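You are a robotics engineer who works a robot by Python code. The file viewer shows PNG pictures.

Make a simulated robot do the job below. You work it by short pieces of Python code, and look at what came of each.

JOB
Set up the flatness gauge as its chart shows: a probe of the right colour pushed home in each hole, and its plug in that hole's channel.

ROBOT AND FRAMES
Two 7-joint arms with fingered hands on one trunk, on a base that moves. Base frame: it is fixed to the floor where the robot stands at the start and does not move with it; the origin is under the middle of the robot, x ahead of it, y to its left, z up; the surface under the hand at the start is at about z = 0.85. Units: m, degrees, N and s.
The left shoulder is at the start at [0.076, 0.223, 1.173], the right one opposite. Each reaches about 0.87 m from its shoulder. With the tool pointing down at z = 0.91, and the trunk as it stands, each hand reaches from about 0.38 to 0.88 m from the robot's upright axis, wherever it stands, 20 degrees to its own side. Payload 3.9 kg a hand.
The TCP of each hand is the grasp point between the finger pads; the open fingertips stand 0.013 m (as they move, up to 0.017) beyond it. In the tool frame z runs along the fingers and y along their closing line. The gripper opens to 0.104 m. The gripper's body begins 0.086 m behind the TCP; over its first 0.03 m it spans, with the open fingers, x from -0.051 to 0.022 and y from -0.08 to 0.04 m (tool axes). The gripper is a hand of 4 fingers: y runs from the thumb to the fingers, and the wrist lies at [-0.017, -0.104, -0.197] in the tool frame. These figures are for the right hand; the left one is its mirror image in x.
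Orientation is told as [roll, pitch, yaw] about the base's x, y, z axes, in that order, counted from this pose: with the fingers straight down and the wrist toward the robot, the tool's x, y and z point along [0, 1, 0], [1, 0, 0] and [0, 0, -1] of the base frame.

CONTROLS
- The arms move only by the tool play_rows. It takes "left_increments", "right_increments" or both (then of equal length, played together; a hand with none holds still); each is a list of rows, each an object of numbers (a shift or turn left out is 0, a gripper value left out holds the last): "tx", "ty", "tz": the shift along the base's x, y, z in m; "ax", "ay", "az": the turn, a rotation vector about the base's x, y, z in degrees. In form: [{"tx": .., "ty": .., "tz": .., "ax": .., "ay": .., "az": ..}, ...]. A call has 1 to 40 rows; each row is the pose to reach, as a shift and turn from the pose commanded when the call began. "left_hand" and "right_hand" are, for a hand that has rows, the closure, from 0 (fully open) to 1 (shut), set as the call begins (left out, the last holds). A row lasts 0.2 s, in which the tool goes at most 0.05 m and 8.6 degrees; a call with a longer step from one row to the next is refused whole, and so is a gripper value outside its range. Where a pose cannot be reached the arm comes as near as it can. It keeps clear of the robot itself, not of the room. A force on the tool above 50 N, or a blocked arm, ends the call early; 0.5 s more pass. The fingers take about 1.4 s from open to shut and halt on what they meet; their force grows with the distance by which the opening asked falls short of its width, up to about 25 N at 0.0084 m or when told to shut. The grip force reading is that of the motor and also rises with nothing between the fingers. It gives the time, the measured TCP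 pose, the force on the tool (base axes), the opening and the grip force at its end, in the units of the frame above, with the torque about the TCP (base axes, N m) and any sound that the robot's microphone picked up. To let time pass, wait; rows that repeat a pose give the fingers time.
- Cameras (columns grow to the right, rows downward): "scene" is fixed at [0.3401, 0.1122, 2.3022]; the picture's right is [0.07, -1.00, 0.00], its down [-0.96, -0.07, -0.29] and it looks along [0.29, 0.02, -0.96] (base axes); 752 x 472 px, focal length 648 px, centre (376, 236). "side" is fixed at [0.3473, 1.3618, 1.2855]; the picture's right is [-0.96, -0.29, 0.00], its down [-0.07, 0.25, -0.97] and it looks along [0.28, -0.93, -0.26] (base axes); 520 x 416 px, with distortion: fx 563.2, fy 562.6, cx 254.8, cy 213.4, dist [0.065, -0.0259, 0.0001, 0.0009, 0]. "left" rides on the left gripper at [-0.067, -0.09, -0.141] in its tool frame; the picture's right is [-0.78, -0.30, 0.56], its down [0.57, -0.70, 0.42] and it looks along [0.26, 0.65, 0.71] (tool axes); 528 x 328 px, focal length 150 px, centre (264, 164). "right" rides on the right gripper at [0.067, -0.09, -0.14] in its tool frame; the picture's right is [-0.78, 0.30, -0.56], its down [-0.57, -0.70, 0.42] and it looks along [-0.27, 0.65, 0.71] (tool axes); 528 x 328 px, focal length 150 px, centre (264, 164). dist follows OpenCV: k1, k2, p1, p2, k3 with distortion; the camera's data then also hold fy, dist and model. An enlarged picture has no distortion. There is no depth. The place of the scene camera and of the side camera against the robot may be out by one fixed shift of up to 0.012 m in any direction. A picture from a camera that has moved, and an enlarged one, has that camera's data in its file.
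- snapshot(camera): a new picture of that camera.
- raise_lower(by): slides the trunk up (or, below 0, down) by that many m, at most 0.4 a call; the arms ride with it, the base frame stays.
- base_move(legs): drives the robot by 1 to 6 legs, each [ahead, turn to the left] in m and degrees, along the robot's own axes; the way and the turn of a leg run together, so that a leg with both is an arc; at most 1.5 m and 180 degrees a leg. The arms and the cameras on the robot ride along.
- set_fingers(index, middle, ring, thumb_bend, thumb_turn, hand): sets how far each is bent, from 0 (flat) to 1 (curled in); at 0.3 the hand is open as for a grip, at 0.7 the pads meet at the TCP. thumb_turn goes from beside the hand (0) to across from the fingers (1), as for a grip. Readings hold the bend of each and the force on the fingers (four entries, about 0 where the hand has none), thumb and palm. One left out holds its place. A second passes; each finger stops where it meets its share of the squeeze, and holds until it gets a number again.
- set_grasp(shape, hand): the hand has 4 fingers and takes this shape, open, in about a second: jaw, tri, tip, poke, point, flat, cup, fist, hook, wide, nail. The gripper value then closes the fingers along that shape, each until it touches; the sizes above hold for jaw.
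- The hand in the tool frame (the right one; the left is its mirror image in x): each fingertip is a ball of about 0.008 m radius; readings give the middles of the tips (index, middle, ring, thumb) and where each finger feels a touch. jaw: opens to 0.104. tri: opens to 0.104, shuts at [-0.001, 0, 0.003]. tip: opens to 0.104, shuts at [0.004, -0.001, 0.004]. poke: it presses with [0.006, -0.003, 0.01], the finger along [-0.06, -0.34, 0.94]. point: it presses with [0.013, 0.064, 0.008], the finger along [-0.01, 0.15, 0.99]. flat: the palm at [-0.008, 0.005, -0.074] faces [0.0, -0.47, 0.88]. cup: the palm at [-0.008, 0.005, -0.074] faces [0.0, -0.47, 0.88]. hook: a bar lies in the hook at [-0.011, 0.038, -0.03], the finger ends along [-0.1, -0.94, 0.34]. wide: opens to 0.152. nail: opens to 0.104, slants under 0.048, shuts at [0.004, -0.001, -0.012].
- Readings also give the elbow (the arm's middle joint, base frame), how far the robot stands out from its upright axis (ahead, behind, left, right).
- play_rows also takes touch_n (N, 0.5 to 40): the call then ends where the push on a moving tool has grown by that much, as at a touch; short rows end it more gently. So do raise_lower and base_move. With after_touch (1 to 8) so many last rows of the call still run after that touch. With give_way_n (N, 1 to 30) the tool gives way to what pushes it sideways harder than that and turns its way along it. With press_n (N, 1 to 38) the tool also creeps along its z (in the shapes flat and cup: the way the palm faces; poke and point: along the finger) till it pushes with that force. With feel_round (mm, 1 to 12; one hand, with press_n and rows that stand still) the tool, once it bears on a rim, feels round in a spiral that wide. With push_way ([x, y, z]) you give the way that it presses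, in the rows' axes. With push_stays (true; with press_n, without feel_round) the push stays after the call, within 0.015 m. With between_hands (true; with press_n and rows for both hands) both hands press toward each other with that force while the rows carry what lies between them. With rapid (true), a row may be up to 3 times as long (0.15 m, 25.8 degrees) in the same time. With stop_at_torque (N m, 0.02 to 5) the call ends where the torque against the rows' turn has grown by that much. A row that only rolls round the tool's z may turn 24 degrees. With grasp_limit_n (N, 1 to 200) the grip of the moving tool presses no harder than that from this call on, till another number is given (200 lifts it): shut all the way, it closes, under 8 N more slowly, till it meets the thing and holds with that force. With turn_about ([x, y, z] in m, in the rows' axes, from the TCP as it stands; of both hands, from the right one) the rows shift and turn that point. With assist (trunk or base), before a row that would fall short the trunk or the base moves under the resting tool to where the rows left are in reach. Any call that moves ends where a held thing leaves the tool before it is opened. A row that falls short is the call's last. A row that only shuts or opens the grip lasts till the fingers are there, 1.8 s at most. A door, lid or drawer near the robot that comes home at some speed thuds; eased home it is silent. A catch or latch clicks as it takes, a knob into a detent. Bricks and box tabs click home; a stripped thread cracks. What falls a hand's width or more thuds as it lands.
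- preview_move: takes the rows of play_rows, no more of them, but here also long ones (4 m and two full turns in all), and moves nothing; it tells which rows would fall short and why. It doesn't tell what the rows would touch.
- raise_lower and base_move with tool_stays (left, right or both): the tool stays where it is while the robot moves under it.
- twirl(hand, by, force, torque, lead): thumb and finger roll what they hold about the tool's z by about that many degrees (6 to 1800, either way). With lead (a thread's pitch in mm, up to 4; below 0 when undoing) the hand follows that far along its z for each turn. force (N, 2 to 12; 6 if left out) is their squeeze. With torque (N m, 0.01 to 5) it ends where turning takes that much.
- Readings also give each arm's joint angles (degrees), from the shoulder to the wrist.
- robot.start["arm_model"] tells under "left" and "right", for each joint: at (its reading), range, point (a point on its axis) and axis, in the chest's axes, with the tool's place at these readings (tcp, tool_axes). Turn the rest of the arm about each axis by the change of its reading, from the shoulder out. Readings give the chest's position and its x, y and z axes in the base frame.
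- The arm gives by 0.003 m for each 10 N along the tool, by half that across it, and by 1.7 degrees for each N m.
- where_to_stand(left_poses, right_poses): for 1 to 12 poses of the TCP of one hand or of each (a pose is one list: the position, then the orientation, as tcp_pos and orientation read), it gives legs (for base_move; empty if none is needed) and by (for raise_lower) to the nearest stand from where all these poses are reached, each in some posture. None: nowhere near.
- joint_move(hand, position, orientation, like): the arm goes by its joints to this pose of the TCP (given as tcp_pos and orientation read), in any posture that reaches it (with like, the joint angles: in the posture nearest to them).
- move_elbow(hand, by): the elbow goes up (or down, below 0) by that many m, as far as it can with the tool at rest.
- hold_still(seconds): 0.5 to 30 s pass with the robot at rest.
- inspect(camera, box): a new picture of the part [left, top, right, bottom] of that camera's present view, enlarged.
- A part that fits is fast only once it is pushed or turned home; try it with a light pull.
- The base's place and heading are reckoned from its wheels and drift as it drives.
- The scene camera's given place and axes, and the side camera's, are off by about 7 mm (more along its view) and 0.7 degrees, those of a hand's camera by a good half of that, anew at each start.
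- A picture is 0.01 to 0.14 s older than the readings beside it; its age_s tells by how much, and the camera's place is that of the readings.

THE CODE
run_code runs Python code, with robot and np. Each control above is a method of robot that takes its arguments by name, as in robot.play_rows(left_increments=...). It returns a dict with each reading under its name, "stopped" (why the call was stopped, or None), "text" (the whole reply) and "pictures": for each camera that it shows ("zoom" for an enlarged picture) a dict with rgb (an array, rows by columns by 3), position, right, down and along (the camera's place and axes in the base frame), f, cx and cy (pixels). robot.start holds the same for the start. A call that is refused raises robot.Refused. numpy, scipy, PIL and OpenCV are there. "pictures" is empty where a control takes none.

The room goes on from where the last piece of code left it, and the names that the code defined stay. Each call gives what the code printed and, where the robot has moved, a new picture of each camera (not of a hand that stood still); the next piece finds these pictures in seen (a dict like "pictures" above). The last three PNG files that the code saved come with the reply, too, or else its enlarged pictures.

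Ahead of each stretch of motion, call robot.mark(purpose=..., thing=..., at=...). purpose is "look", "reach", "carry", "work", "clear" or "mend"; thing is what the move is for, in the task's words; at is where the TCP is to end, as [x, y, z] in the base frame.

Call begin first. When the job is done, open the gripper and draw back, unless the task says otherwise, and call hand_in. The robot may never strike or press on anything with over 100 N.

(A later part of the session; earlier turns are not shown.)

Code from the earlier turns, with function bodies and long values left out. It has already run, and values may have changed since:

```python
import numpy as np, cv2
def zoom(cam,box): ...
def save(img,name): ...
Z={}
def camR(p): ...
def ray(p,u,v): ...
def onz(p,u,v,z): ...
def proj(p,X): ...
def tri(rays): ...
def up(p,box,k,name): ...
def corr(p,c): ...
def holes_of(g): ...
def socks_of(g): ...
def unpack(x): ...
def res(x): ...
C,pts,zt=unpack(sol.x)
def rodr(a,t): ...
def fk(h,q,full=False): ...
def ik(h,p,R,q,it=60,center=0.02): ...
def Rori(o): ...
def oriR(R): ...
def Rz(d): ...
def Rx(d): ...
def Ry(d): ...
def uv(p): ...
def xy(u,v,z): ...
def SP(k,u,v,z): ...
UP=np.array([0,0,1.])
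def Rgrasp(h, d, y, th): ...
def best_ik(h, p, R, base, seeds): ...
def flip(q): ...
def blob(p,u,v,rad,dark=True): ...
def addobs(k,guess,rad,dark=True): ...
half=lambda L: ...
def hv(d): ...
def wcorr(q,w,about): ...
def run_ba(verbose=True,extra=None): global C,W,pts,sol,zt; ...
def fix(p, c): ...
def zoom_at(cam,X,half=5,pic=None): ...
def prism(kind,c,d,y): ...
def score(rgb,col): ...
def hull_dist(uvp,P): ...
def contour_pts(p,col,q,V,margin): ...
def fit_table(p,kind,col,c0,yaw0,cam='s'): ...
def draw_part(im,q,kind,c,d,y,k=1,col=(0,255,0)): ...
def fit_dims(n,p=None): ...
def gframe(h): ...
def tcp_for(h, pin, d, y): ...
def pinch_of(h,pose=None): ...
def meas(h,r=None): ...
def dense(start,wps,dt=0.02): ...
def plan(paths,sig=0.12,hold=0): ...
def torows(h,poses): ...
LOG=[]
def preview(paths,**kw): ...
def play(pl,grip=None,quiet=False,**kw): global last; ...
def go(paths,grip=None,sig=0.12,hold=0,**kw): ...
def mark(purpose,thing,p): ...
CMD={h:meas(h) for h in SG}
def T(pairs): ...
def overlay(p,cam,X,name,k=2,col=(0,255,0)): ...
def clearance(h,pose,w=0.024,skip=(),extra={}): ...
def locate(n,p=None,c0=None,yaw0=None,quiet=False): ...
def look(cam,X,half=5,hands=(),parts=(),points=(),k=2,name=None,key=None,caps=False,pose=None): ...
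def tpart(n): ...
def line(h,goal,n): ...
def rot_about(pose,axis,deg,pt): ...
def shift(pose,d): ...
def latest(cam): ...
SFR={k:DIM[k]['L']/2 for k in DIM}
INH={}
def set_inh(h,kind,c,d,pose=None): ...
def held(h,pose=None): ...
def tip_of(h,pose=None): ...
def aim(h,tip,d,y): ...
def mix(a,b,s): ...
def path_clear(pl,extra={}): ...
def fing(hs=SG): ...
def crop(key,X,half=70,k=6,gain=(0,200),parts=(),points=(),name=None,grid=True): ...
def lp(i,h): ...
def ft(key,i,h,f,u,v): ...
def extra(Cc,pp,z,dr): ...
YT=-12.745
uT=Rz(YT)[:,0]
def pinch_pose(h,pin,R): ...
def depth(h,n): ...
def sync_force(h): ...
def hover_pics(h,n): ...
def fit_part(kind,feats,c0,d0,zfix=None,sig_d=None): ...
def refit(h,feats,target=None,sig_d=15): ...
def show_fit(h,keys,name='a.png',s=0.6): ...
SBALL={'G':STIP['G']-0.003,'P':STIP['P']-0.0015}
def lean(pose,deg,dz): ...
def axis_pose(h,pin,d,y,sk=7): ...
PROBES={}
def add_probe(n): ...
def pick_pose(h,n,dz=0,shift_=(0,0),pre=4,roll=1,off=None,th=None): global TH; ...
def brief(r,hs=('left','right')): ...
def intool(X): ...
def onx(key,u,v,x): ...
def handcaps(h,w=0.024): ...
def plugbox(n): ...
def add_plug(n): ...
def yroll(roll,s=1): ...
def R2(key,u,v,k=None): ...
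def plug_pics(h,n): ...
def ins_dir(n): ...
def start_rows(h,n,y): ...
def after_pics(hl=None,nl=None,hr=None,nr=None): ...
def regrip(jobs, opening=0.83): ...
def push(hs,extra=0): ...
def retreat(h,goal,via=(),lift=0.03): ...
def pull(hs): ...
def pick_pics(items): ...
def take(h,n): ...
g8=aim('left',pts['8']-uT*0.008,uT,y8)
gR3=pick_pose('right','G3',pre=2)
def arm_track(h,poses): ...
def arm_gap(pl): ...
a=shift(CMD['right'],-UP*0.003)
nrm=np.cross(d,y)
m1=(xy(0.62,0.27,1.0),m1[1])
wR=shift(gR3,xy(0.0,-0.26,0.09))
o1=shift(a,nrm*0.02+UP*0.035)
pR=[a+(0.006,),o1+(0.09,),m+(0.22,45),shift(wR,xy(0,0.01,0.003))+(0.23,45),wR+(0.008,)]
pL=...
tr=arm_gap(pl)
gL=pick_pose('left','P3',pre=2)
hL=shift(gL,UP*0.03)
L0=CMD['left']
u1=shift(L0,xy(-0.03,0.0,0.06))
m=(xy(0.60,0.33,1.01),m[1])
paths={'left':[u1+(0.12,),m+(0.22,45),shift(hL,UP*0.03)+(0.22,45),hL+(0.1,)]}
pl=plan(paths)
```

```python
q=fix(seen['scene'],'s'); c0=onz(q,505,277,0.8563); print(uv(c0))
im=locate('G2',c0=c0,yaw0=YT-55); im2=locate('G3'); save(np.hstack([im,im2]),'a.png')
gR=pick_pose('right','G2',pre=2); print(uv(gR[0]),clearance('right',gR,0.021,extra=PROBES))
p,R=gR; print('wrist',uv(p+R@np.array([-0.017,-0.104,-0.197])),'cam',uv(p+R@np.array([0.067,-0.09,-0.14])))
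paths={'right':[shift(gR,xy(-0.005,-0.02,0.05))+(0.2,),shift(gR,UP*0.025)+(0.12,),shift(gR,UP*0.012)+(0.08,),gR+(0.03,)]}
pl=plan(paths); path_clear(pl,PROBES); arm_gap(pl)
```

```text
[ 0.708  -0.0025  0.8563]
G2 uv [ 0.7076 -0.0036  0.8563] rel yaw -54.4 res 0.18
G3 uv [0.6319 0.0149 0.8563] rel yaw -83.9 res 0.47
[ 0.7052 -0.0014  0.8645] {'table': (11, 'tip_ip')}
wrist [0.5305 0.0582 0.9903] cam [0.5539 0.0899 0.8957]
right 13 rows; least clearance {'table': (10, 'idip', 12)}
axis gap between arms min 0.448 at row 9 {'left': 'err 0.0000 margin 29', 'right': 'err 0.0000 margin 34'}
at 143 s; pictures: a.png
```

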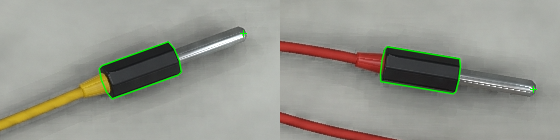

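```python
mark('mend','slipped plug of the yellow probe J',gR[0])
r=play(pl,{'right':0.81}); pick_pics([('right','G2')]); fing({'right':1})
```

```text
t 146.1 | stop: - | []
  right pinch [0.7061 0.0005 0.8605] err [0.2 1.7 1.5] 0.3° F [-0.1 -0.   1.9] w 0.0196 ff [0.  0.  0.1 1.9] q [ 35  56 -76  95 -23 -58  64]
right [[0.0077, 0.0163, 0.0042], [-0.0011, -0.019, 0.0031]] touch [None, None, None, [0.003, -0.0222, 0.0124]] [0.0, 0.0, 0.1, 0.0, 1.9, 0.0] [0.63, 0.93, 0.95, 0.62, 1.0]
at 146 s; pictures: scene, right, side, a.png
```

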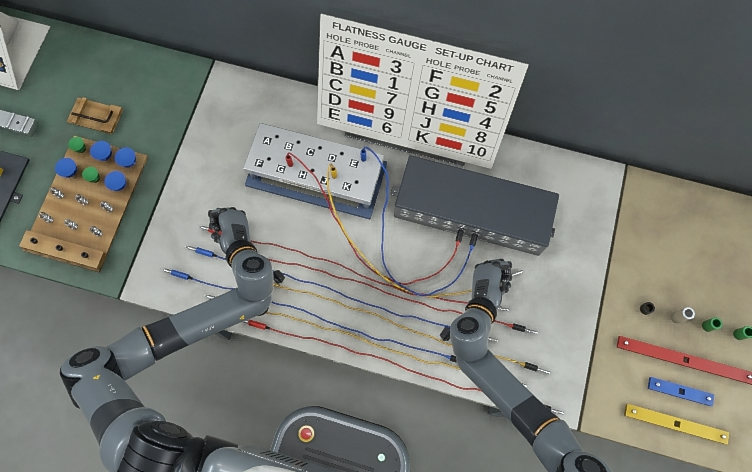

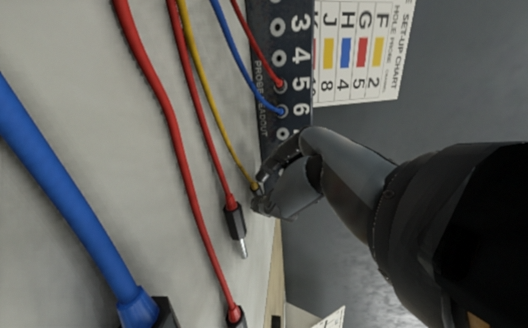

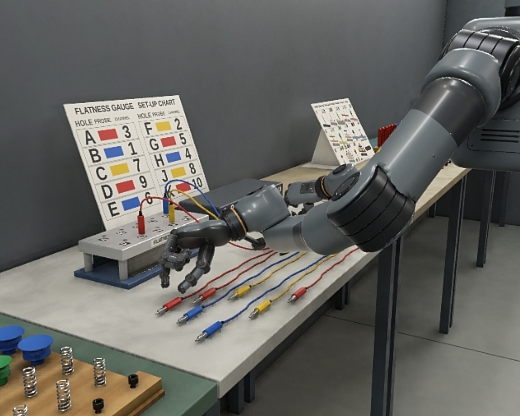

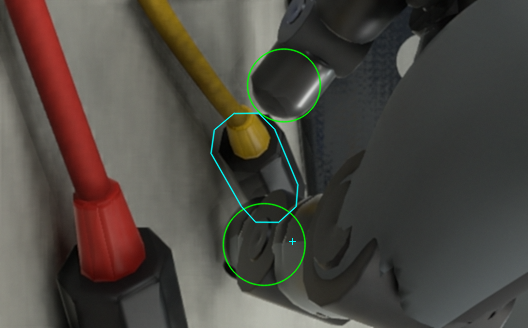

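```python
r=play({'right':[CMD['right']]*3},{'right':1.0},grasp_limit_n=9); take('right','G2'); pick_pics([('right','G2')]); fing({'right':1})
y8=yroll(-10); g8=aim('right',pts['8']-uT*0.008,uT,y8)
print(clearance('right',shift(g8,uT*0.0215),0.017,extra=PROBES))
for ro in (-3,-7,-10,-14):
    ps=axis_pose('right',pts['8']-uT*0.021,uT,yroll(ro)); print(ro,clearance('right',ps,0.017,extra=PROBES))
```

```text
t 147.5 | stop: - | []
  right pinch [0.7063 0.0002 0.86  ] err [0.4 1.3 1. ] 0.3° F [-0.8 -1.4  0.7] w 0.0085 ff [3.5 0.  0.  3.4] q [ 35  56 -76  95 -23 -58  64]
right in hand: c [ 3.   0.2 -2.7] d(deg y,n) [3.5 0.1]
right [[0.0085, 0.0105, 0.0039], [-0.0018, -0.0132, 0.0031]] touch [[0.0064, 0.0059, 0.0051], None, None, [0.0026, -0.0064, 0.0042]] [3.5, 0.0, 0.0, 0.0, 3.4, 0.0] [0.67, 0.97, 0.99, 0.67, 1.0]
{}
-3 {'box': (11, 'itip')}
-7 {'box': (11, 'itip')}
-10 {'box': (11, 'itip')}
-14 {'box': (11, 'itip')}
at 148 s; pictures: scene, right, side, a.png
```

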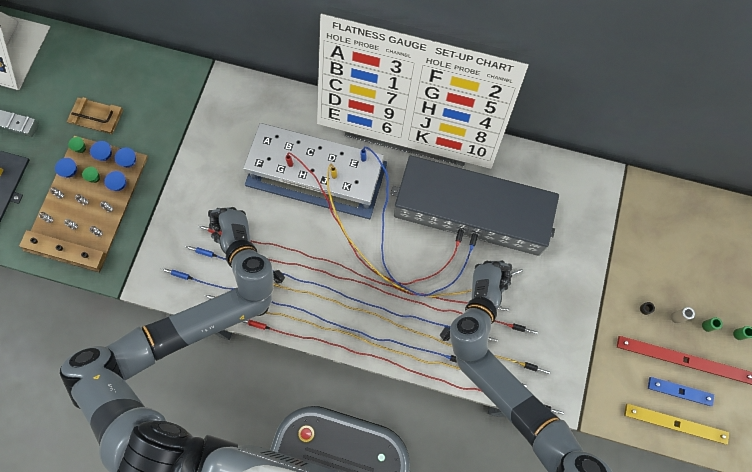

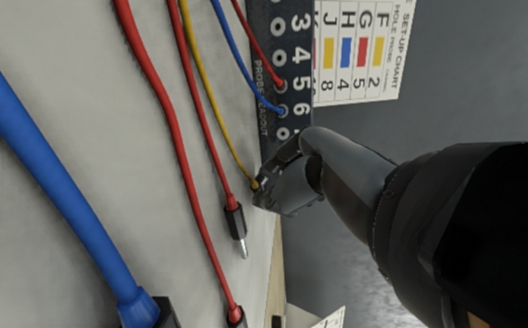

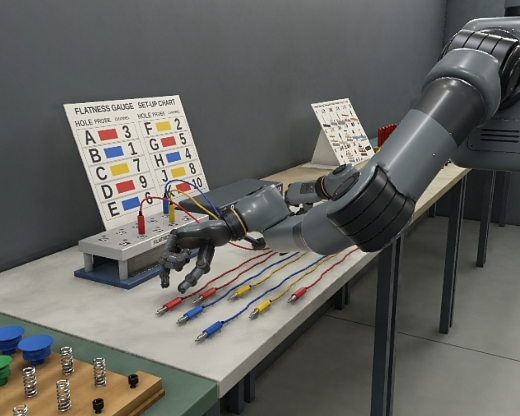

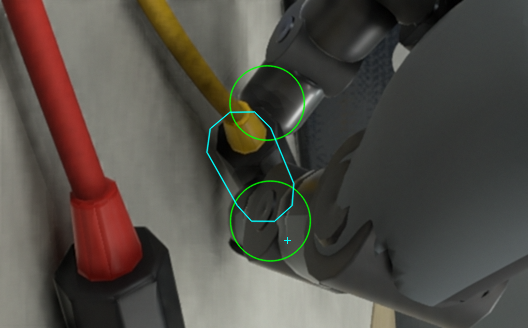

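```python
def probe_room(n,angles,h='left'):
    for a_ in angles:
        y=Rz(a_)@uT; ps=axis_pose(h,pts[n]+UP*0.026,-UP,y); p,R=ps
        tr=arm_track(h,line(h,ps,8))[-1]
        print(a_,clearance(h,ps,0.017,extra=PROBES),'wrist',np.round(uv(tr[0][2]),3),'elbow',np.round(uv(tr[0][1]),3),'err %.4f margin %.0f'%tr[1:3],np.round(tr[3]))
probe_room('K',(20,40,50,60,70,80,90,105))
gL=pick_pose('left','P3',pre=2)
paths={'left':[shift(gL,UP*0.012)+(0.06,),gL+(0.03,)]}; pl=plan(paths); print(len(pl['left']))
```

```text
20 {'plate': (13, 'mr'), 'prJ': (-11, 'mr')} wrist [0.676 0.465 1.116] elbow [0.348 0.57  1.051] err 0.0000 margin 45 [ 30.  22. -23.  85.  22. -62.  85.]
40 {'plate': (13, 'mr'), 'prJ': (-7, 'mr')} wrist [0.654 0.413 1.116] elbow [0.336 0.528 1.032] err 0.0000 margin 35 [ 28.  12. -23.  85.  -1. -69. 106.]
50 {'plate': (13, 'mr'), 'prJ': (-9, 'idx')} wrist [0.65  0.386 1.116] elbow [0.336 0.506 1.03 ] err 0.0000 margin 31 [ 28.   8. -23.  83. -10. -73. 115.]
60 {'plate': (14, 'mr'), 'prJ': (-8, 'idx')} wrist [0.651 0.357 1.116] elbow [0.34  0.483 1.032] err 0.0000 margin 27 [ 30.   4. -23.  79. -18. -78. 125.]
70 {'plate': (16, 'mr'), 'prJ': (0, 'idx')} wrist [0.657 0.33  1.116] elbow [0.347 0.462 1.039] err 0.0000 margin 23 [ 32.  -0. -22.  74. -25. -82. 134.]
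80 {'plate': (16, 'itip'), 'prJ': (7, 'idx')} wrist [0.667 0.304 1.116] elbow [0.357 0.44  1.05 ] err 0.0000 margin 19 [ 36.  -4. -21.  67. -29. -87. 143.]
90 {'plate': (16, 'itip'), 'prJ': (13, 'idip')} wrist [0.682 0.28  1.116] elbow [0.37  0.419 1.067] err 0.0000 margin 16 [ 41.  -7. -19.  59. -33. -91. 153.]
105 {'plate': (16, 'itip'), 'prJ': (18, 'idip')} wrist [0.712 0.25  1.116] elbow [0.396 0.387 1.108] err 0.0000 margin 4 [ 51. -12. -12.  41. -35. -95. 168.]
7
at 148 s; pictures: none, as the robot has not moved
```

```python
mark('reach','red probe for hole K',gL[0])
r=play(pl,{'left':0.80}); pick_pics([('left','P3')]); fing({'left':-1})
```

```text
t 149.1 | stop: - | []
  left pinch [0.633  0.6558 0.8606] err [ 0.2 -0.5  1.6] 0.1° F [-0.1  0.1  2.6] w 0.0215 ff [0.  0.  0.1 2.1] q [ 14  51 -51  98 -20 -84  61]
left [[-0.0079, 0.0174, 0.004], [0.0013, -0.0189, 0.0025]] touch [None, None, None, [-0.003, -0.0216, 0.0128]] [0.0, 0.0, 0.1, 0.1, 2.1, 0.1] [0.63, 0.93, 0.95, 0.62, 1.0]
at 149 s; pictures: scene, left, side, a.png
```

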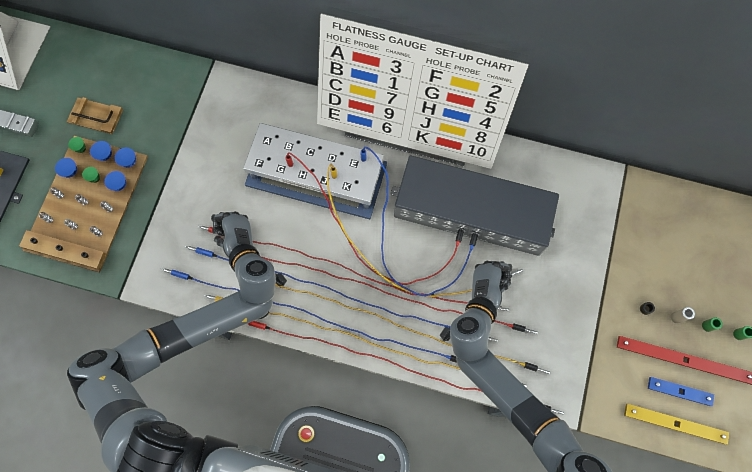

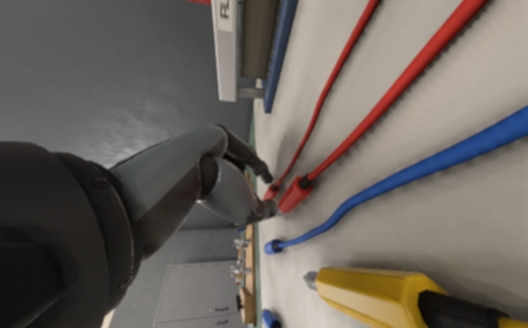

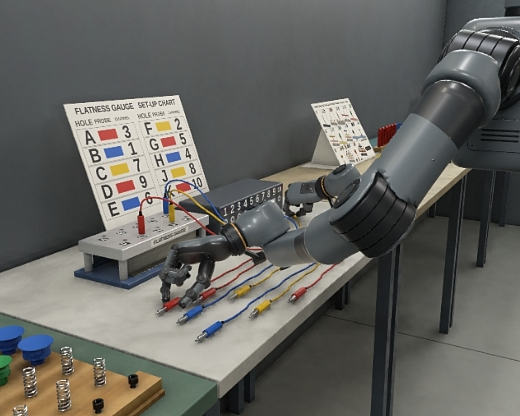

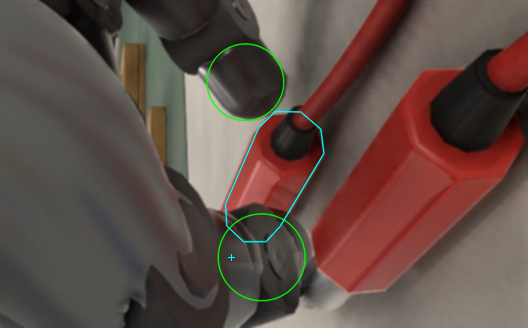

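```python
save(look('side',[pts['8']-uT*0.02],5,points=[pts['8']-uT*s for s in (0,0.008,0.037,0.0645)],k=2),'a.png')
```

```text
at 149 s; pictures: a.png
```

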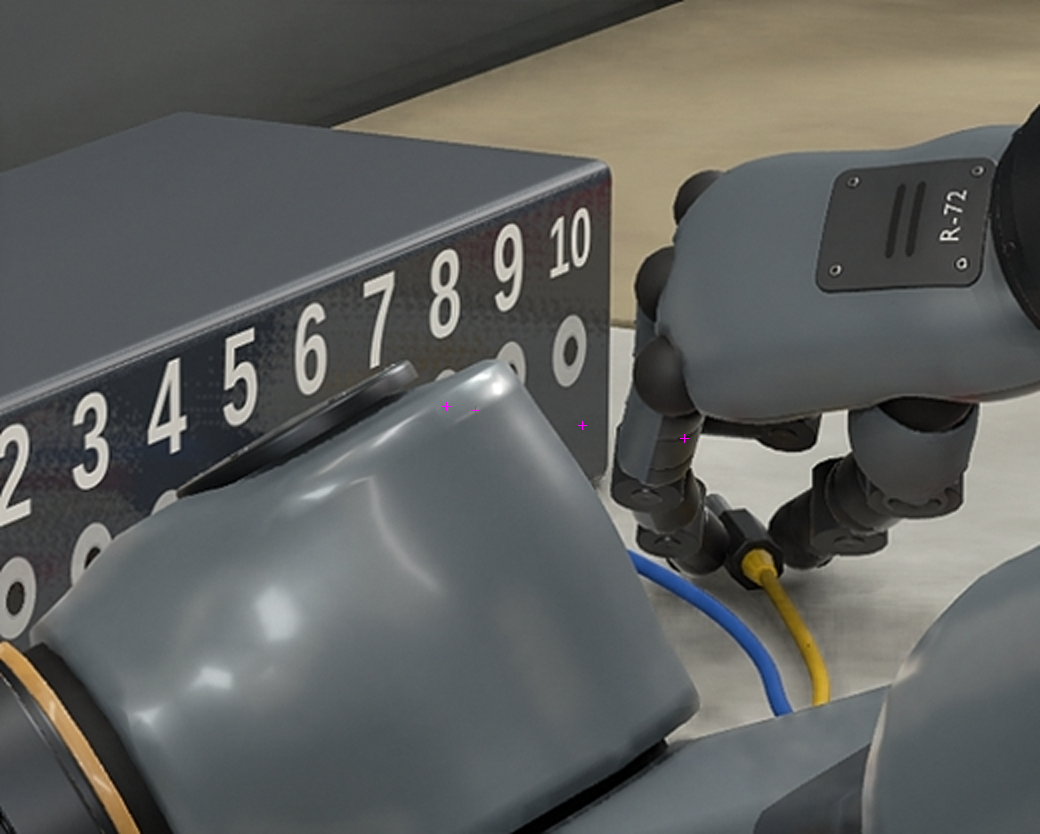

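```python
r=play({'left':[CMD['left']]*3},{'left':1.0},grasp_limit_n=9); take('left','P3'); pick_pics([('left','P3'),('right','G2')]); fing()
def los(cam,X,poses):
    o=np.array(seen[cam]['position']); w=(X-o)/np.linalg.norm(X-o); out={}
    for h,ps in poses.items():
        P=arm_track(h,line(h,ps,8))[-1][0]; p,R=ps
        caps=[(n,p+R@a,p+R@b,rad) for n,a,b,rad in handcaps(h,0.01)]+[('upper',P[0],P[1],0.065),('fore',P[1],P[2],0.05)]
        best=(9,'')
        for n,a,b,rad in caps:
            Y=a+np.linspace(0,1,15)[:,None]*(b-a)-o; t=Y@w; ok=t<np.linalg.norm(X-o)
            if ok.any():
                dd=np.linalg.norm(Y-t[:,None]*w,axis=1)[ok].min()-rad
                if dd<best[0]: best=(dd,n)
        out[h]=(round(best[0]*1000),best[1])
    return out
yK=Rz(78)@uT; y8=yroll(-10)
gL=aim('left',pts['K']+UP*0.008,-UP,yK); gR=aim('right',pts['8']-uT*0.008,uT,y8)
for cam in ('side','scene'):
    for nm,X in (('tip8',pts['8']-uT*0.01),('tipK',pts['K']+UP*0.01),('topK',pts['K']+UP*0.075)): print(cam,nm,los(cam,X,{'left':gL,'right':gR}))
def carry_paths(gL=None,gR=None,mid=None,zmid=1.06):
    P={}
    if gL is not None:
        a=CMD['left']; m=mix(a,gL,0.6); q=uv(m[0]); m=(xy(*(mid if mid is not None else q[:2]),zmid),m[1])
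        P['left']=[shift(a,UP*0.005)+(0.03,),shift(mix(a,gL,0.03),(a[0]-mix(a,gL,0.03)[0])+UP*0.055)+(0.12,),m+(0.17,32),shift(gL,UP*0.05)+(0.15,32),shift(gL,UP*0.012)+(0.09,),gL+(0.04,)]
    if gR is not None:
        a=CMD['right']
        P['right']=[shift(a,UP*0.005)+(0.03,),shift(a,UP*0.03)+(0.1,),shift(gR,xy(-0.03,-0.012,0.01))+(0.13,32),shift(gR,-uT*0.012)+(0.08,),gR+(0.04,)]
    return P
paths=carry_paths(gL,gR,mid=(0.70,0.47),zmid=1.07); pl=plan(paths); path_clear(pl,PROBES); tr=arm_gap(pl)
print([np.round(uv(tip_of('left',ps)),3) for ps in pl['left'][::2]])
```

```text
t 150.6 | stop: - | []
  left pinch [0.6329 0.6556 0.8604] err [ 0.1 -0.6  1.4] 0.1° F [-0.7 -0.5  1.7] w 0.0065 ff [5.3 0.  0.  3.8] q [ 14  51 -51  98 -20 -84  61]
left in hand: c [8.  0.3 2.9] d(deg y,n) [ 3.5 -0.1]
left [[-0.0087, 0.0112, 0.0043], [0.0012, -0.0136, 0.0031]] touch [[-0.0074, 0.007, 0.0073], None, None, [-0.0014, -0.0068, 0.0041]] [5.3, 0.0, 0.0, 0.0, 3.8, 0.0] [0.67, 0.97, 0.99, 0.67, 1.0]
right [[0.0085, 0.0105, 0.0039], [0.0002, -0.0126, 0.0025]] touch [[0.0068, 0.0059, 0.0049], None, None, [0.003, -0.0068, 0.0038]] [3.6, 0.0, 0.1, 0.0, 3.5, 0.0] [0.67, 0.98, 1.0, 0.66, 1.0]
side tip8 {'left': (69, 'fore'), 'right': (24, 'itip')}
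side tipK {'left': (37, 'mr'), 'right': (701, 'upper')}
side topK {'left': (-3, 'idx'), 'right': (686, 'upper')}
scene tip8 {'left': (197, 'fore'), 'right': (12, 'mr')}
scene tipK {'left': (-5, 'thumb'), 'right': (329, 'idx')}
scene topK {'left': (9, 'tip_ip'), 'right': (344, 'idx')}
left 27 rows; least clearance {'table': (11, 'idip', 0), 'tip-table': (7, '', 0), 'tip-plate': (8, '', 26)}
right 27 rows; least clearance {'table': (10, 'idip', 0), 'tip-table': (7, '', 0), 'tip-box': (8, '', 25)}
axis gap between arms min 0.363 at row 26 {'left': 'err 0.0000 margin 13', 'right': 'err 0.0000 margin 43'}
[array([0.634, 0.712, 0.857]), array([0.633, 0.712, 0.881]), array([0.635, 0.698, 0.916]), array([0.644, 0.66 , 0.937]), array([0.654, 0.62 , 0.958]), array([0.665, 0.578, 0.979]), array([0.679, 0.535, 1.001]), array([0.696, 0.494, 1.018]), array([0.727, 0.46 , 1.008]), array([0.759, 0.427, 0.999]), array([0.793, 0.394, 0.991]), array([0.811, 0.377, 0.972]), array([0.811, 0.377, 0.945]), array([0.811, 0.377, 0.938])]
at 151 s; pictures: scene, left, side, a.png
```

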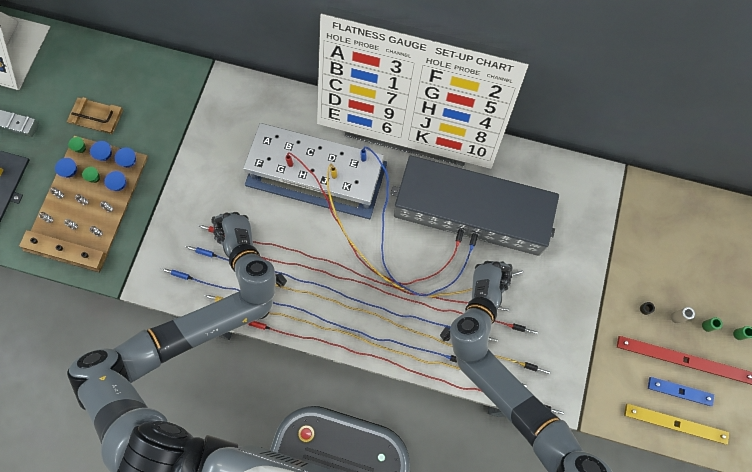

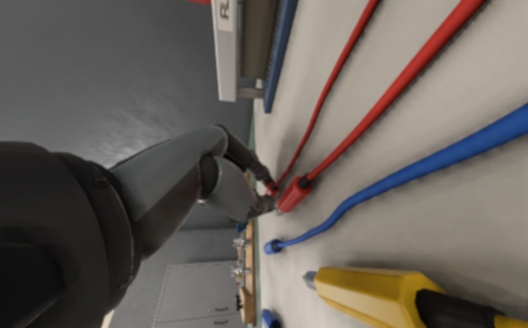

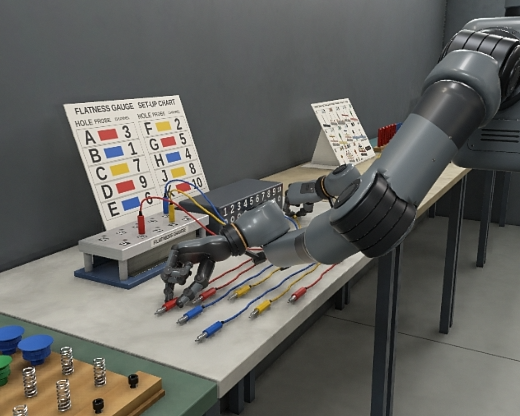

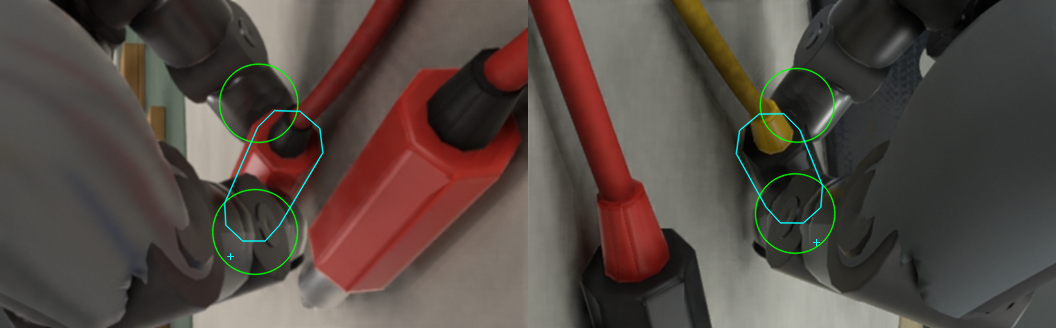

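```python
k,c,d,y=held('left')
a=look('side',[c],6,[],[held('left')],key='d_p',k=1); b=look('scene',[c+d*0.02],6,[],[held('left')],key='s_p',k=1)
save(crop('d_p',c+d*0.015,110,4,(10,220),parts=[held('left')],points=[c+d*SBALL['P']]),'a.png'); save(crop('s_p',c+d*0.015,110,4,(10,220),parts=[held('left')],points=[c+d*SBALL['P']]),'b.png')
for i,(cm,rr) in enumerate(LOG):
    if rr['left_grip_width']<0.013 and i>0 and LOG[i-1][1]['left_grip_width']>0.015: print(i,rr['time_s'],rr['left_grip_width'],rr['left_finger forces'],rr['left_touch'],rr['left_fingertips'][0],rr['left_fingertips'][3])
```

```text
2 22.2 0.0101 [7.6, 0.1, 0.0, 0.1, 8.1, 0.0] [[-0.0031, 0.0038, 0.0079], None, None, [-0.0008, -0.0052, 0.0083]] [-0.0077, 0.0049, 0.0027] [0.0023, -0.0063, 0.0006]
6 29.8 0.007 [6.1, 0.0, 0.0, 0.0, 5.1, 0.1] [[-0.0053, 0.0034, 0.0048], None, None, [-0.003, -0.008, 0.0036]] [-0.009, 0.0096, 0.0041] [0.0013, -0.0132, 0.0021]
21 59.1 0.0084 [3.5, 0.0, 0.0, 0.0, 3.2, 0.0] [[-0.0069, 0.0049, 0.0056], None, None, [-0.0026, -0.0094, 0.0039]] [-0.0084, 0.0107, 0.0039] [0.0011, -0.015, 0.0029]
26 71.1 0.0084 [13.5, 0.0, 0.0, 0.0, 14.4, 0.1] [[-0.0055, 0.0059, 0.0029], None, None, [-0.0004, -0.0069, 0.0018]] [-0.0079, 0.0105, 0.0045] [0.0019, -0.0122, 0.002]
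31 84.2 0.0094 [7.6, 0.0, 0.0, 0.0, 4.6, 0.0] [[-0.009, 0.008, 0.0079], None, None, [-0.0029, -0.0072, 0.0036]] [-0.0078, 0.0124, 0.0037] [0.0014, -0.0121, 0.0038]
37 99.0 0.0128 [12.6, 0.0, 0.0, 0.0, 12.9, 0.1] [[-0.0051, 0.0072, 0.0029], None, None, [-0.0012, -0.0061, 0.0013]] [-0.0082, 0.0104, 0.0028] [0.0011, -0.0115, 0.0015]
41 111.8 0.0052 [12.4, 0.0, 0.0, 0.0, 8.2, 0.0] [[-0.008, 0.0086, 0.008], None, None, [-0.0016, -0.0073, 0.0042]] [-0.0079, 0.0116, 0.0045] [0.0019, -0.0116, 0.003]
53 150.6 0.0065 [5.3, 0.0, 0.0, 0.0, 3.8, 0.0] [[-0.0074, 0.007, 0.0073], None, None, [-0.0014, -0.0068, 0.0041]] [-0.0087, 0.0112, 0.0043] [0.0012, -0.0136, 0.0031]
at 151 s; pictures: a.png, b.png
```

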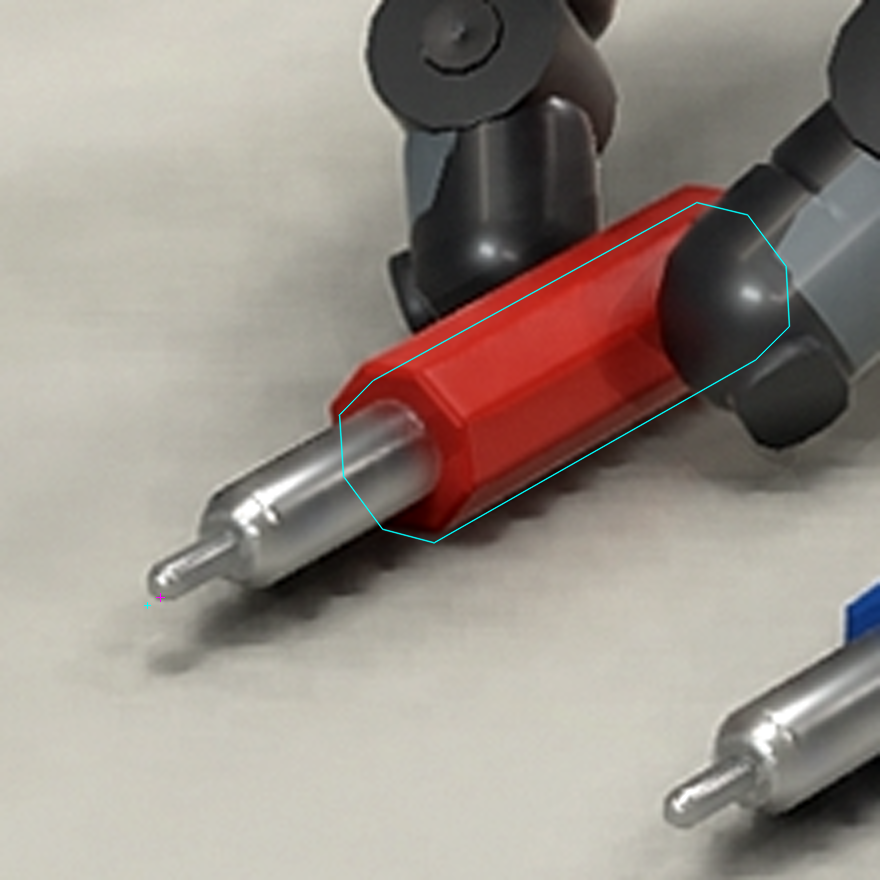

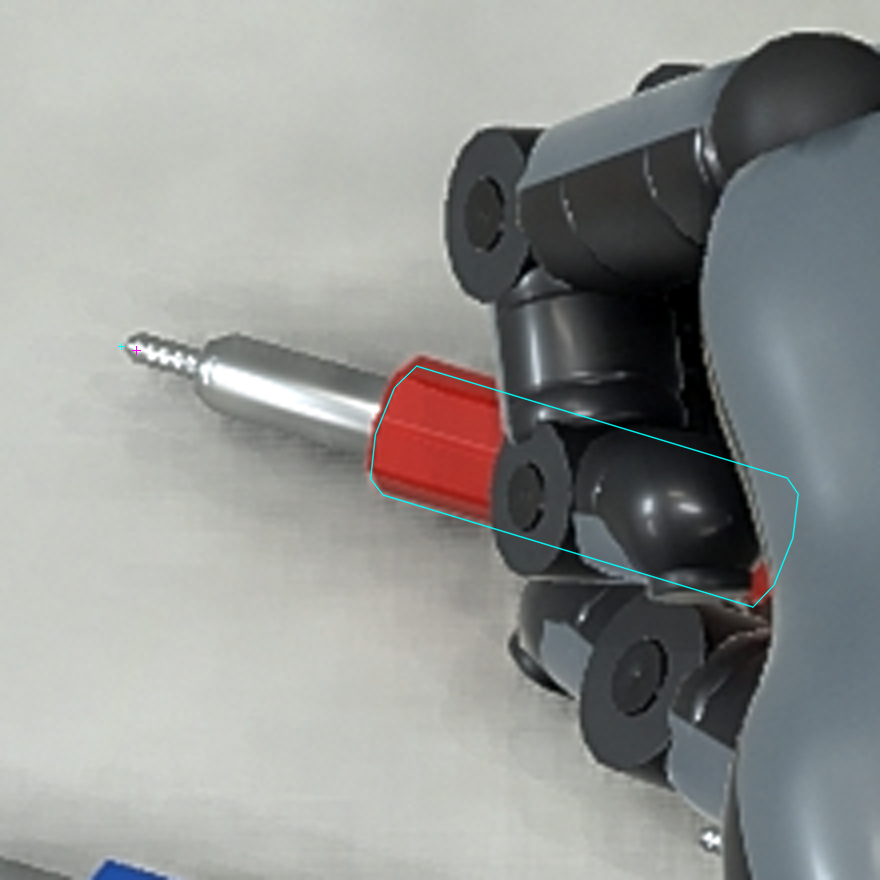

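```python
def carry_paths(gL=None,gR=None,mid=None,zmid=1.06,over=(-0.02,0,0.085),s=0.65):
    P={}
    if gL is not None:
        a=CMD['left']; m=mix(a,gL,s); q=uv(m[0]); m=(xy(*(mid if mid is not None else q[:2]),zmid),m[1])
        P['left']=[shift(a,UP*0.005)+(0.03,),(a[0]+UP*0.055,mix(a,gL,0.03)[1],0.12),m+(0.17,32),shift(gL,xy(*over))+(0.15,32),shift(gL,UP*0.045)+(0.12,),shift(gL,UP*0.012)+(0.09,),gL+(0.04,)]
    if gR is not None:
        a=CMD['right']
        P['right']=[shift(a,UP*0.005)+(0.03,),shift(a,UP*0.03)+(0.1,),shift(gR,xy(-0.03,-0.012,0.01))+(0.13,32),shift(gR,-uT*0.012)+(0.08,),gR+(0.04,)]
    return P
paths=carry_paths(gL,gR,mid=(0.68,0.45),zmid=1.08); pl=plan(paths); path_clear(pl,PROBES); tr=arm_gap(pl)
print([np.round(uv(tip_of('left',ps)),3) for ps in pl['left'][::2]])
print(preview(paths).split('\n')[0])
mark('carry','red probe to hole K, and plug of probe J to channel 8',gL[0])
r=play(pl); fing()
def probe_pics(n):
    hover_pics('left',n); im=look('left',[pinch_of('left')[0]],15,[],[held('left',meas('left'))],key='l_h',k=1,name='c.png'); Z['l_h']['k']=1
def socket_pics(n):
    plug_pics('right',n); im=look('right',[pinch_of('right')[0]],15,[],[held('right',meas('right'))],points=[pts[n]],key='r_k',k=1,name='c.png'); Z['r_k']['k']=1
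socket_pics('8')
```

```text
left 29 rows; least clearance {'table': (11, 'idip', 0), 'tip-table': (7, '', 0), 'tip-plate': (8, '', 28)}
right 29 rows; least clearance {'table': (10, 'idip', 0), 'tip-table': (7, '', 0), 'tip-box': (8, '', 27)}
axis gap between arms min 0.363 at row 28 {'left': 'err 0.0000 margin 10', 'right': 'err 0.0000 margin 43'}
[array([0.634, 0.712, 0.857]), array([0.633, 0.712, 0.88 ]), array([0.634, 0.699, 0.915]), array([0.637, 0.661, 0.936]), array([0.643, 0.62 , 0.955]), array([0.65 , 0.579, 0.976]), array([0.658, 0.536, 0.997]), array([0.668, 0.493, 1.019]), array([0.693, 0.457, 1.027]), array([0.729, 0.427, 1.024]), array([0.766, 0.397, 1.023]), array([0.798, 0.378, 1.009]), array([0.811, 0.377, 0.971]), array([0.811, 0.377, 0.944]), array([0.811, 0.377, 0.938])]
every row is in reach
t 156.9 | stop: - | []
  left pinch [0.8085 0.3782 0.9954] err [0.3 0.3 0.9] 0.1° F [ 0.2  0.8 -0.4] w 0.0073 ff [3.6 0.  0.  3.5] q [ 37  -2 -23  72 -29 -91 140]
  right pinch [0.7236 0.0228 0.8931] err [-0.6  0.3  0.8] 0.2° F [ 1.1 -0.5  0.3] w 0.0072 ff [3.3 0.  0.  3.1] q [  72   66 -114   75 -121  -37  173]
left [[-0.0087, 0.0112, 0.0043], [0.0012, -0.0136, 0.0031]] touch [[-0.0065, 0.006, 0.0053], None, None, [-0.0021, -0.0073, 0.0042]] [3.6, 0.0, 0.0, 0.0, 3.5, 0.0] [0.67, 0.98, 1.0, 0.67, 1.0]
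right [[0.0079, 0.0099, 0.0031], [-0.0013, -0.0122, 0.0031]] touch [[0.0069, 0.005, 0.0049], None, None, [0.0033, -0.0068, 0.0041]] [3.3, 0.0, 0.0, 0.0, 3.1, 0.0] [0.68, 0.99, 1.0, 0.67, 1.0]
at 157 s; pictures: scene, right, left, side, a.png, b.png, c.png
```

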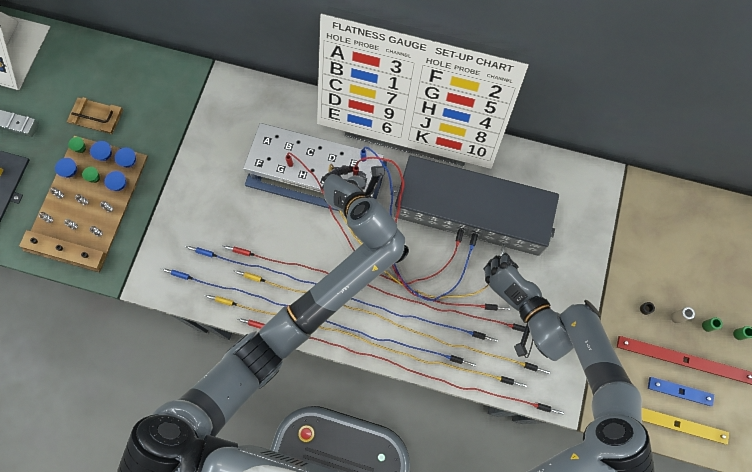

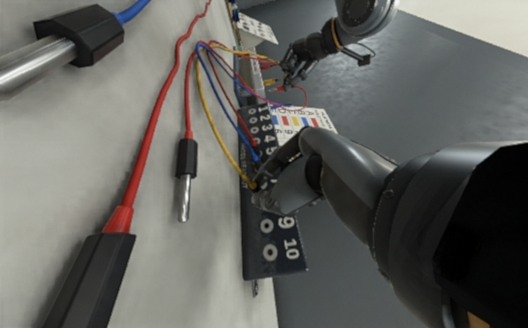

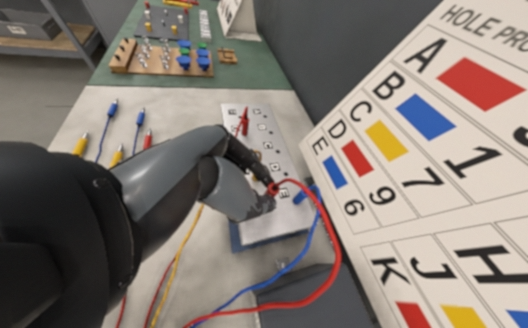

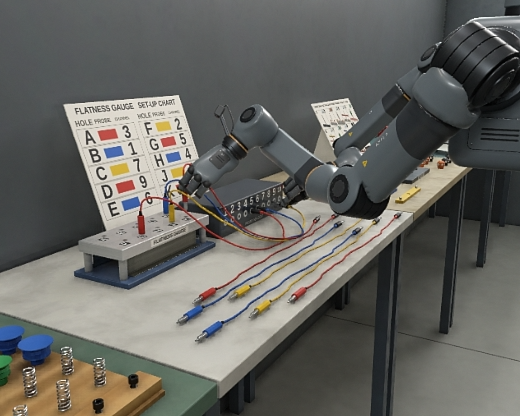

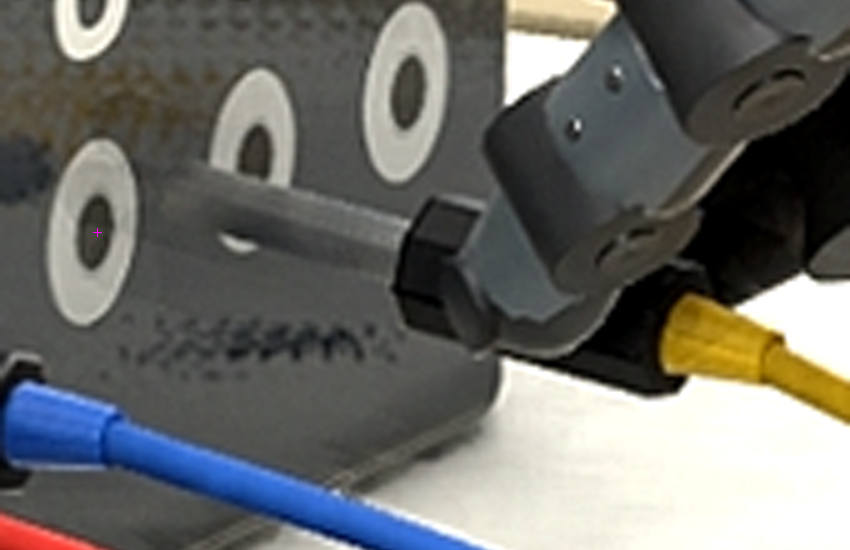

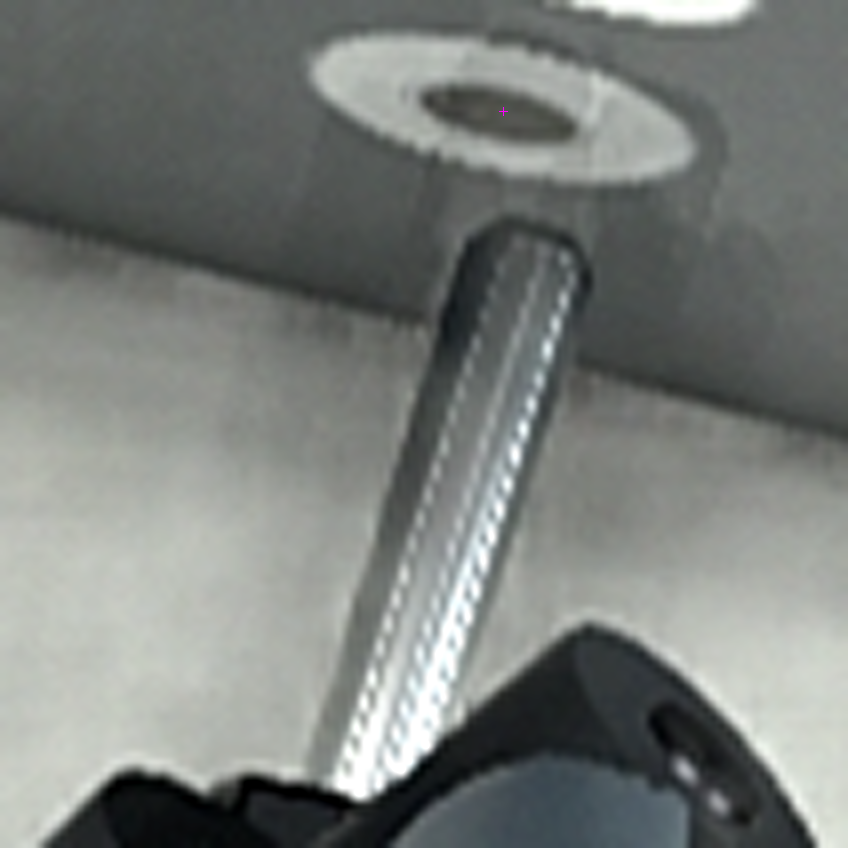

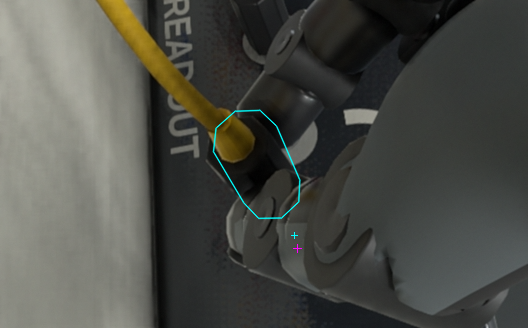

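```python
refit('right',[('s_kc',524,280,SBALL['G']),('s_kc',385,760,None),('d_kc',250,215,None),('d_kc',390,250,None),('d_kc',680,331,-SFR['G']),('r_k',234,149,-SFR['G'])],'8')
probe_pics('K')
```

```text
res mm [0.2 0.1 0.1 0.1 0.2 0.4]
right in hand: c [ 5.  -0.8 -3.1] d(deg y,n) [3.  6.9]
dir uv [56.9 -1.7  6.6] tip-target mm [-6.4 -2.2  4.4]
at 157 s; pictures: a.png, b.png, c.png
```

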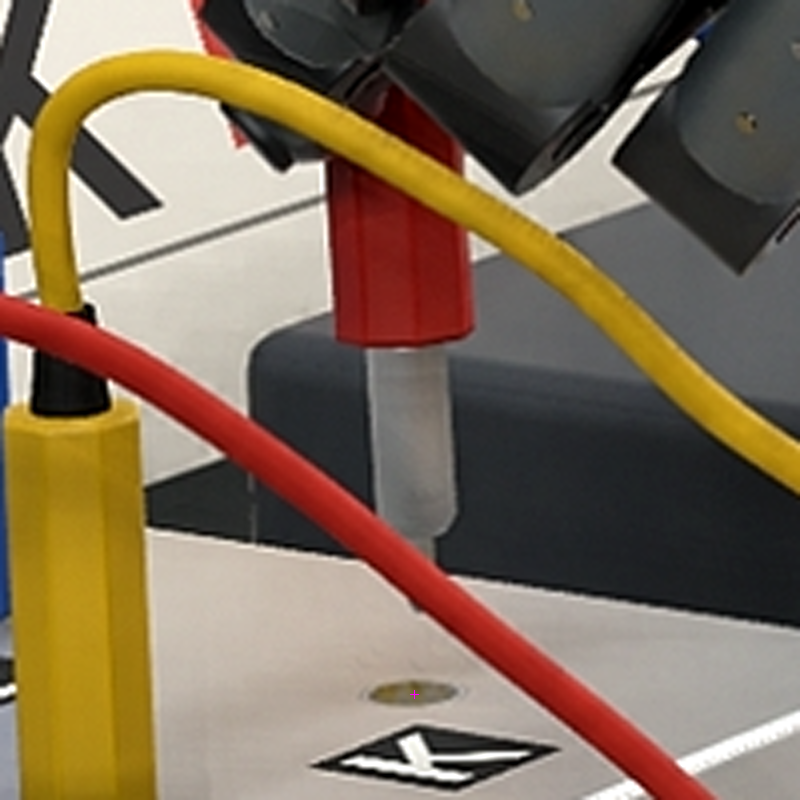

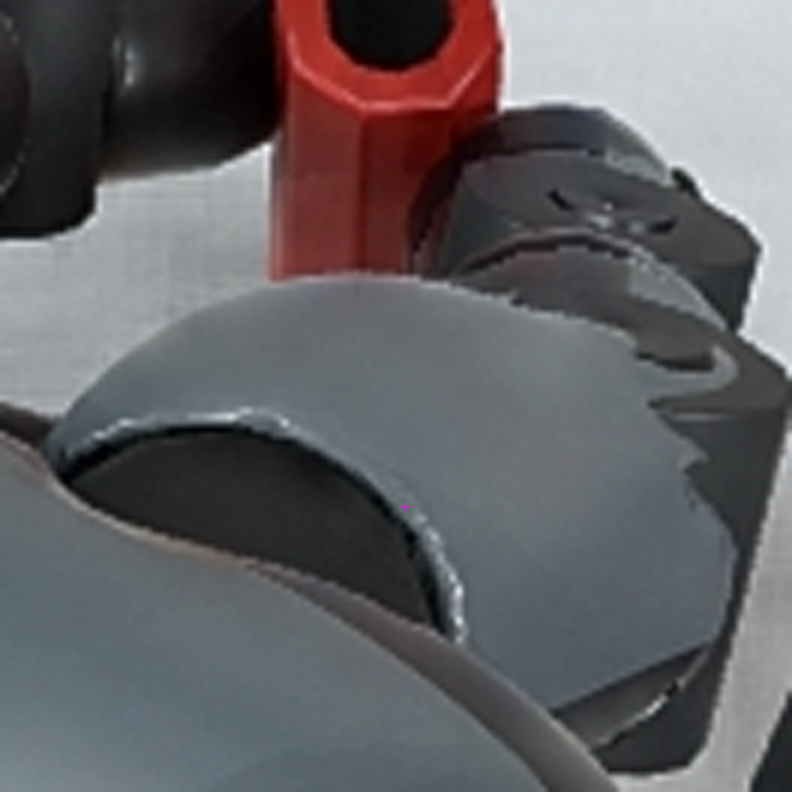

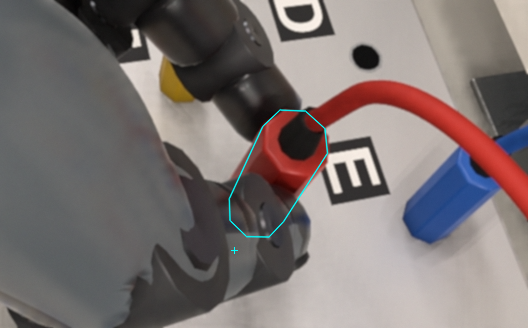

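```python
def hover_pics(h,n):
    t=tip_of(h); d=held(h)[2]
    look('side',[t-d*0.02],5,key='d_h'); look('scene',[t],5,key='s_h')
    P=[pts[n]]
    a=crop('d_h',t-d*0.022,100,4,(10,220),points=P); b=crop('s_h',t-d*0.04,66,6,(10,220),points=P)
    save(a,'a.png'); save(b,'b.png')
hover_pics('left','K')
k,c,d,y=held('left')
im=look('right',[c],15,[],[],points=[pts['K'],tip_of('left'),pts['J']+UP*0.0385,pts['E']+UP*0.0385,pts['G']+UP*0.0385],key='r_h',k=2,name='a.png')
```

```text
at 157 s; pictures: b.png, a.png
```

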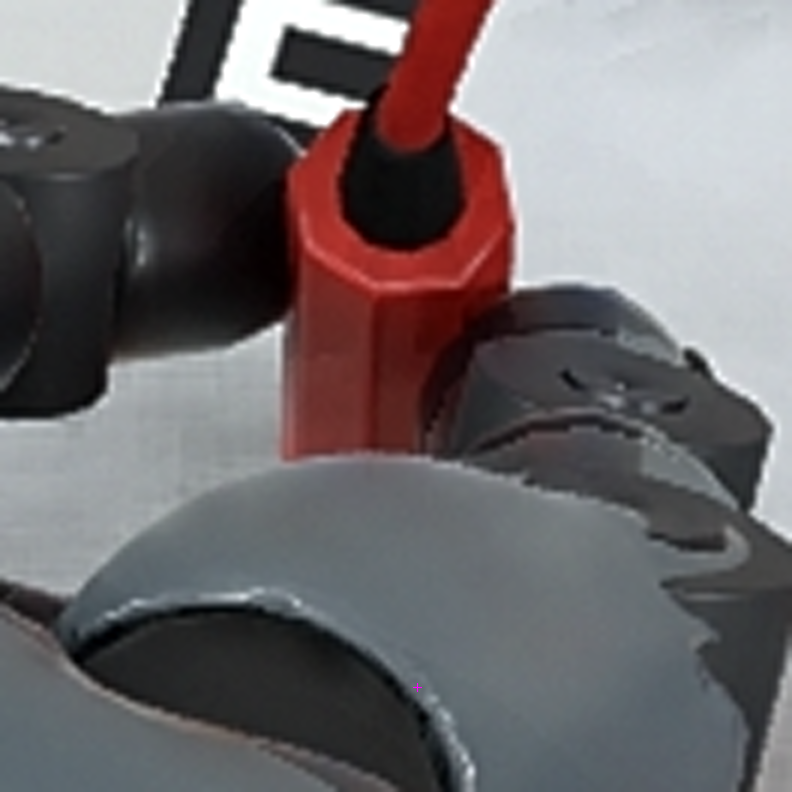

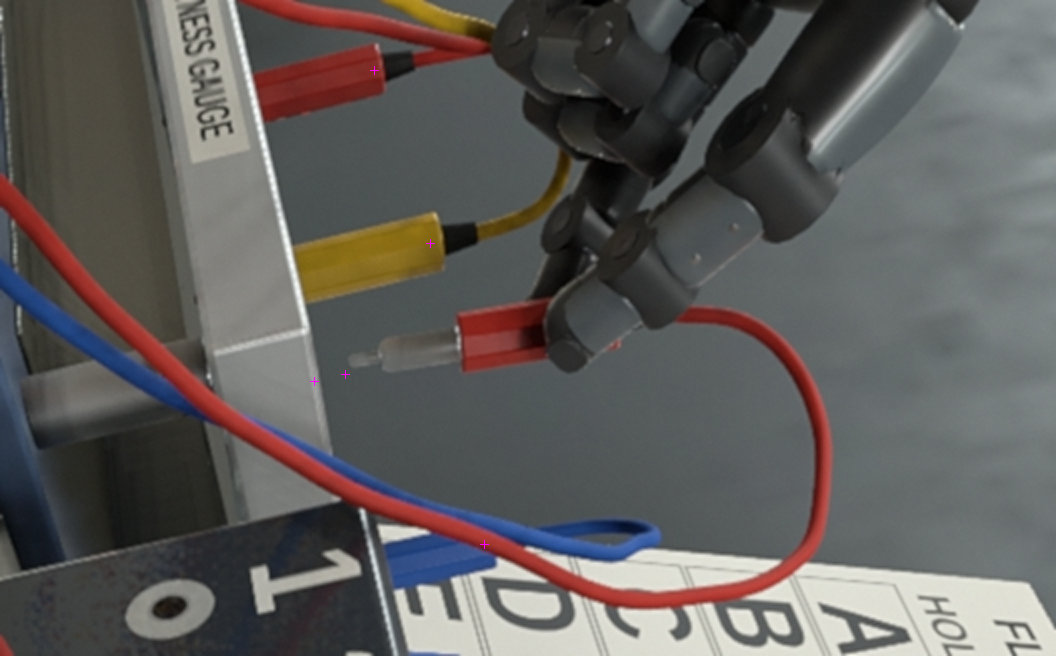

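```python
Z['d_r']=Z['r_h']
refit('left',[('d_hc',405,337,SFR['P']),('d_hc',415,520,None),('d_hc',397,170,None),('s_hc',402,190,-SFR['P']),('s_hc',392,450,None),('l_h',299,139,-SFR['P']),('d_r',346,363.5,SBALL['P']),('d_r',453,344.5,SFR['P'])],'K')
pl={'left':start_rows('left','K',yK),'right':start_rows('right','8',y8)}
path_clear(pl,PROBES)
```

```text
res mm [0.4 0.3 0.7 0.6 0.2 1.2 0.3 0.4]
left in hand: c [8.6 0.4 3.6] d(deg y,n) [ 3.8 -4. ]
dir uv [ -3.8   1.1 -57.2] tip-target mm [-2.5  0.8  7.6]
left 12 rows; least clearance {'tip-plate': (-12, '', 8), 'prJ': (12, 'idx', 9), 'tip-under': (5, '', 10)}
right 12 rows; least clearance {'tip-box': (-12, '', 10)}
at 157 s; pictures: none, as the robot has not moved
```

```python
mark('work','red probe into hole K, plug of probe J into channel 8',pl['left'][-1][0])
r=play(pl,touch_n=4); after_pics('left','K','right','8')
```

```text
t 158.0 | stop: - | []
  left pinch [0.8082 0.3772 0.9895] err [ 1.3 -0.9 18.8] 0.5° F [ 1.2  0.9 -0.5] w 0.0073 ff [3.7 0.  0.  3.5] q [ 34  -1 -24  74 -30 -88 142]
  right pinch [0.7236 0.0227 0.8932] err [-18.9  -0.6  -0.2] 3.3° F [ 1.   0.4 -0.3] w 0.0075 ff [3.5 0.  0.1 3.4] q [  89   55 -145   73  -99  -49  173]
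at 158 s; pictures: scene, right, left, side, a.png
```

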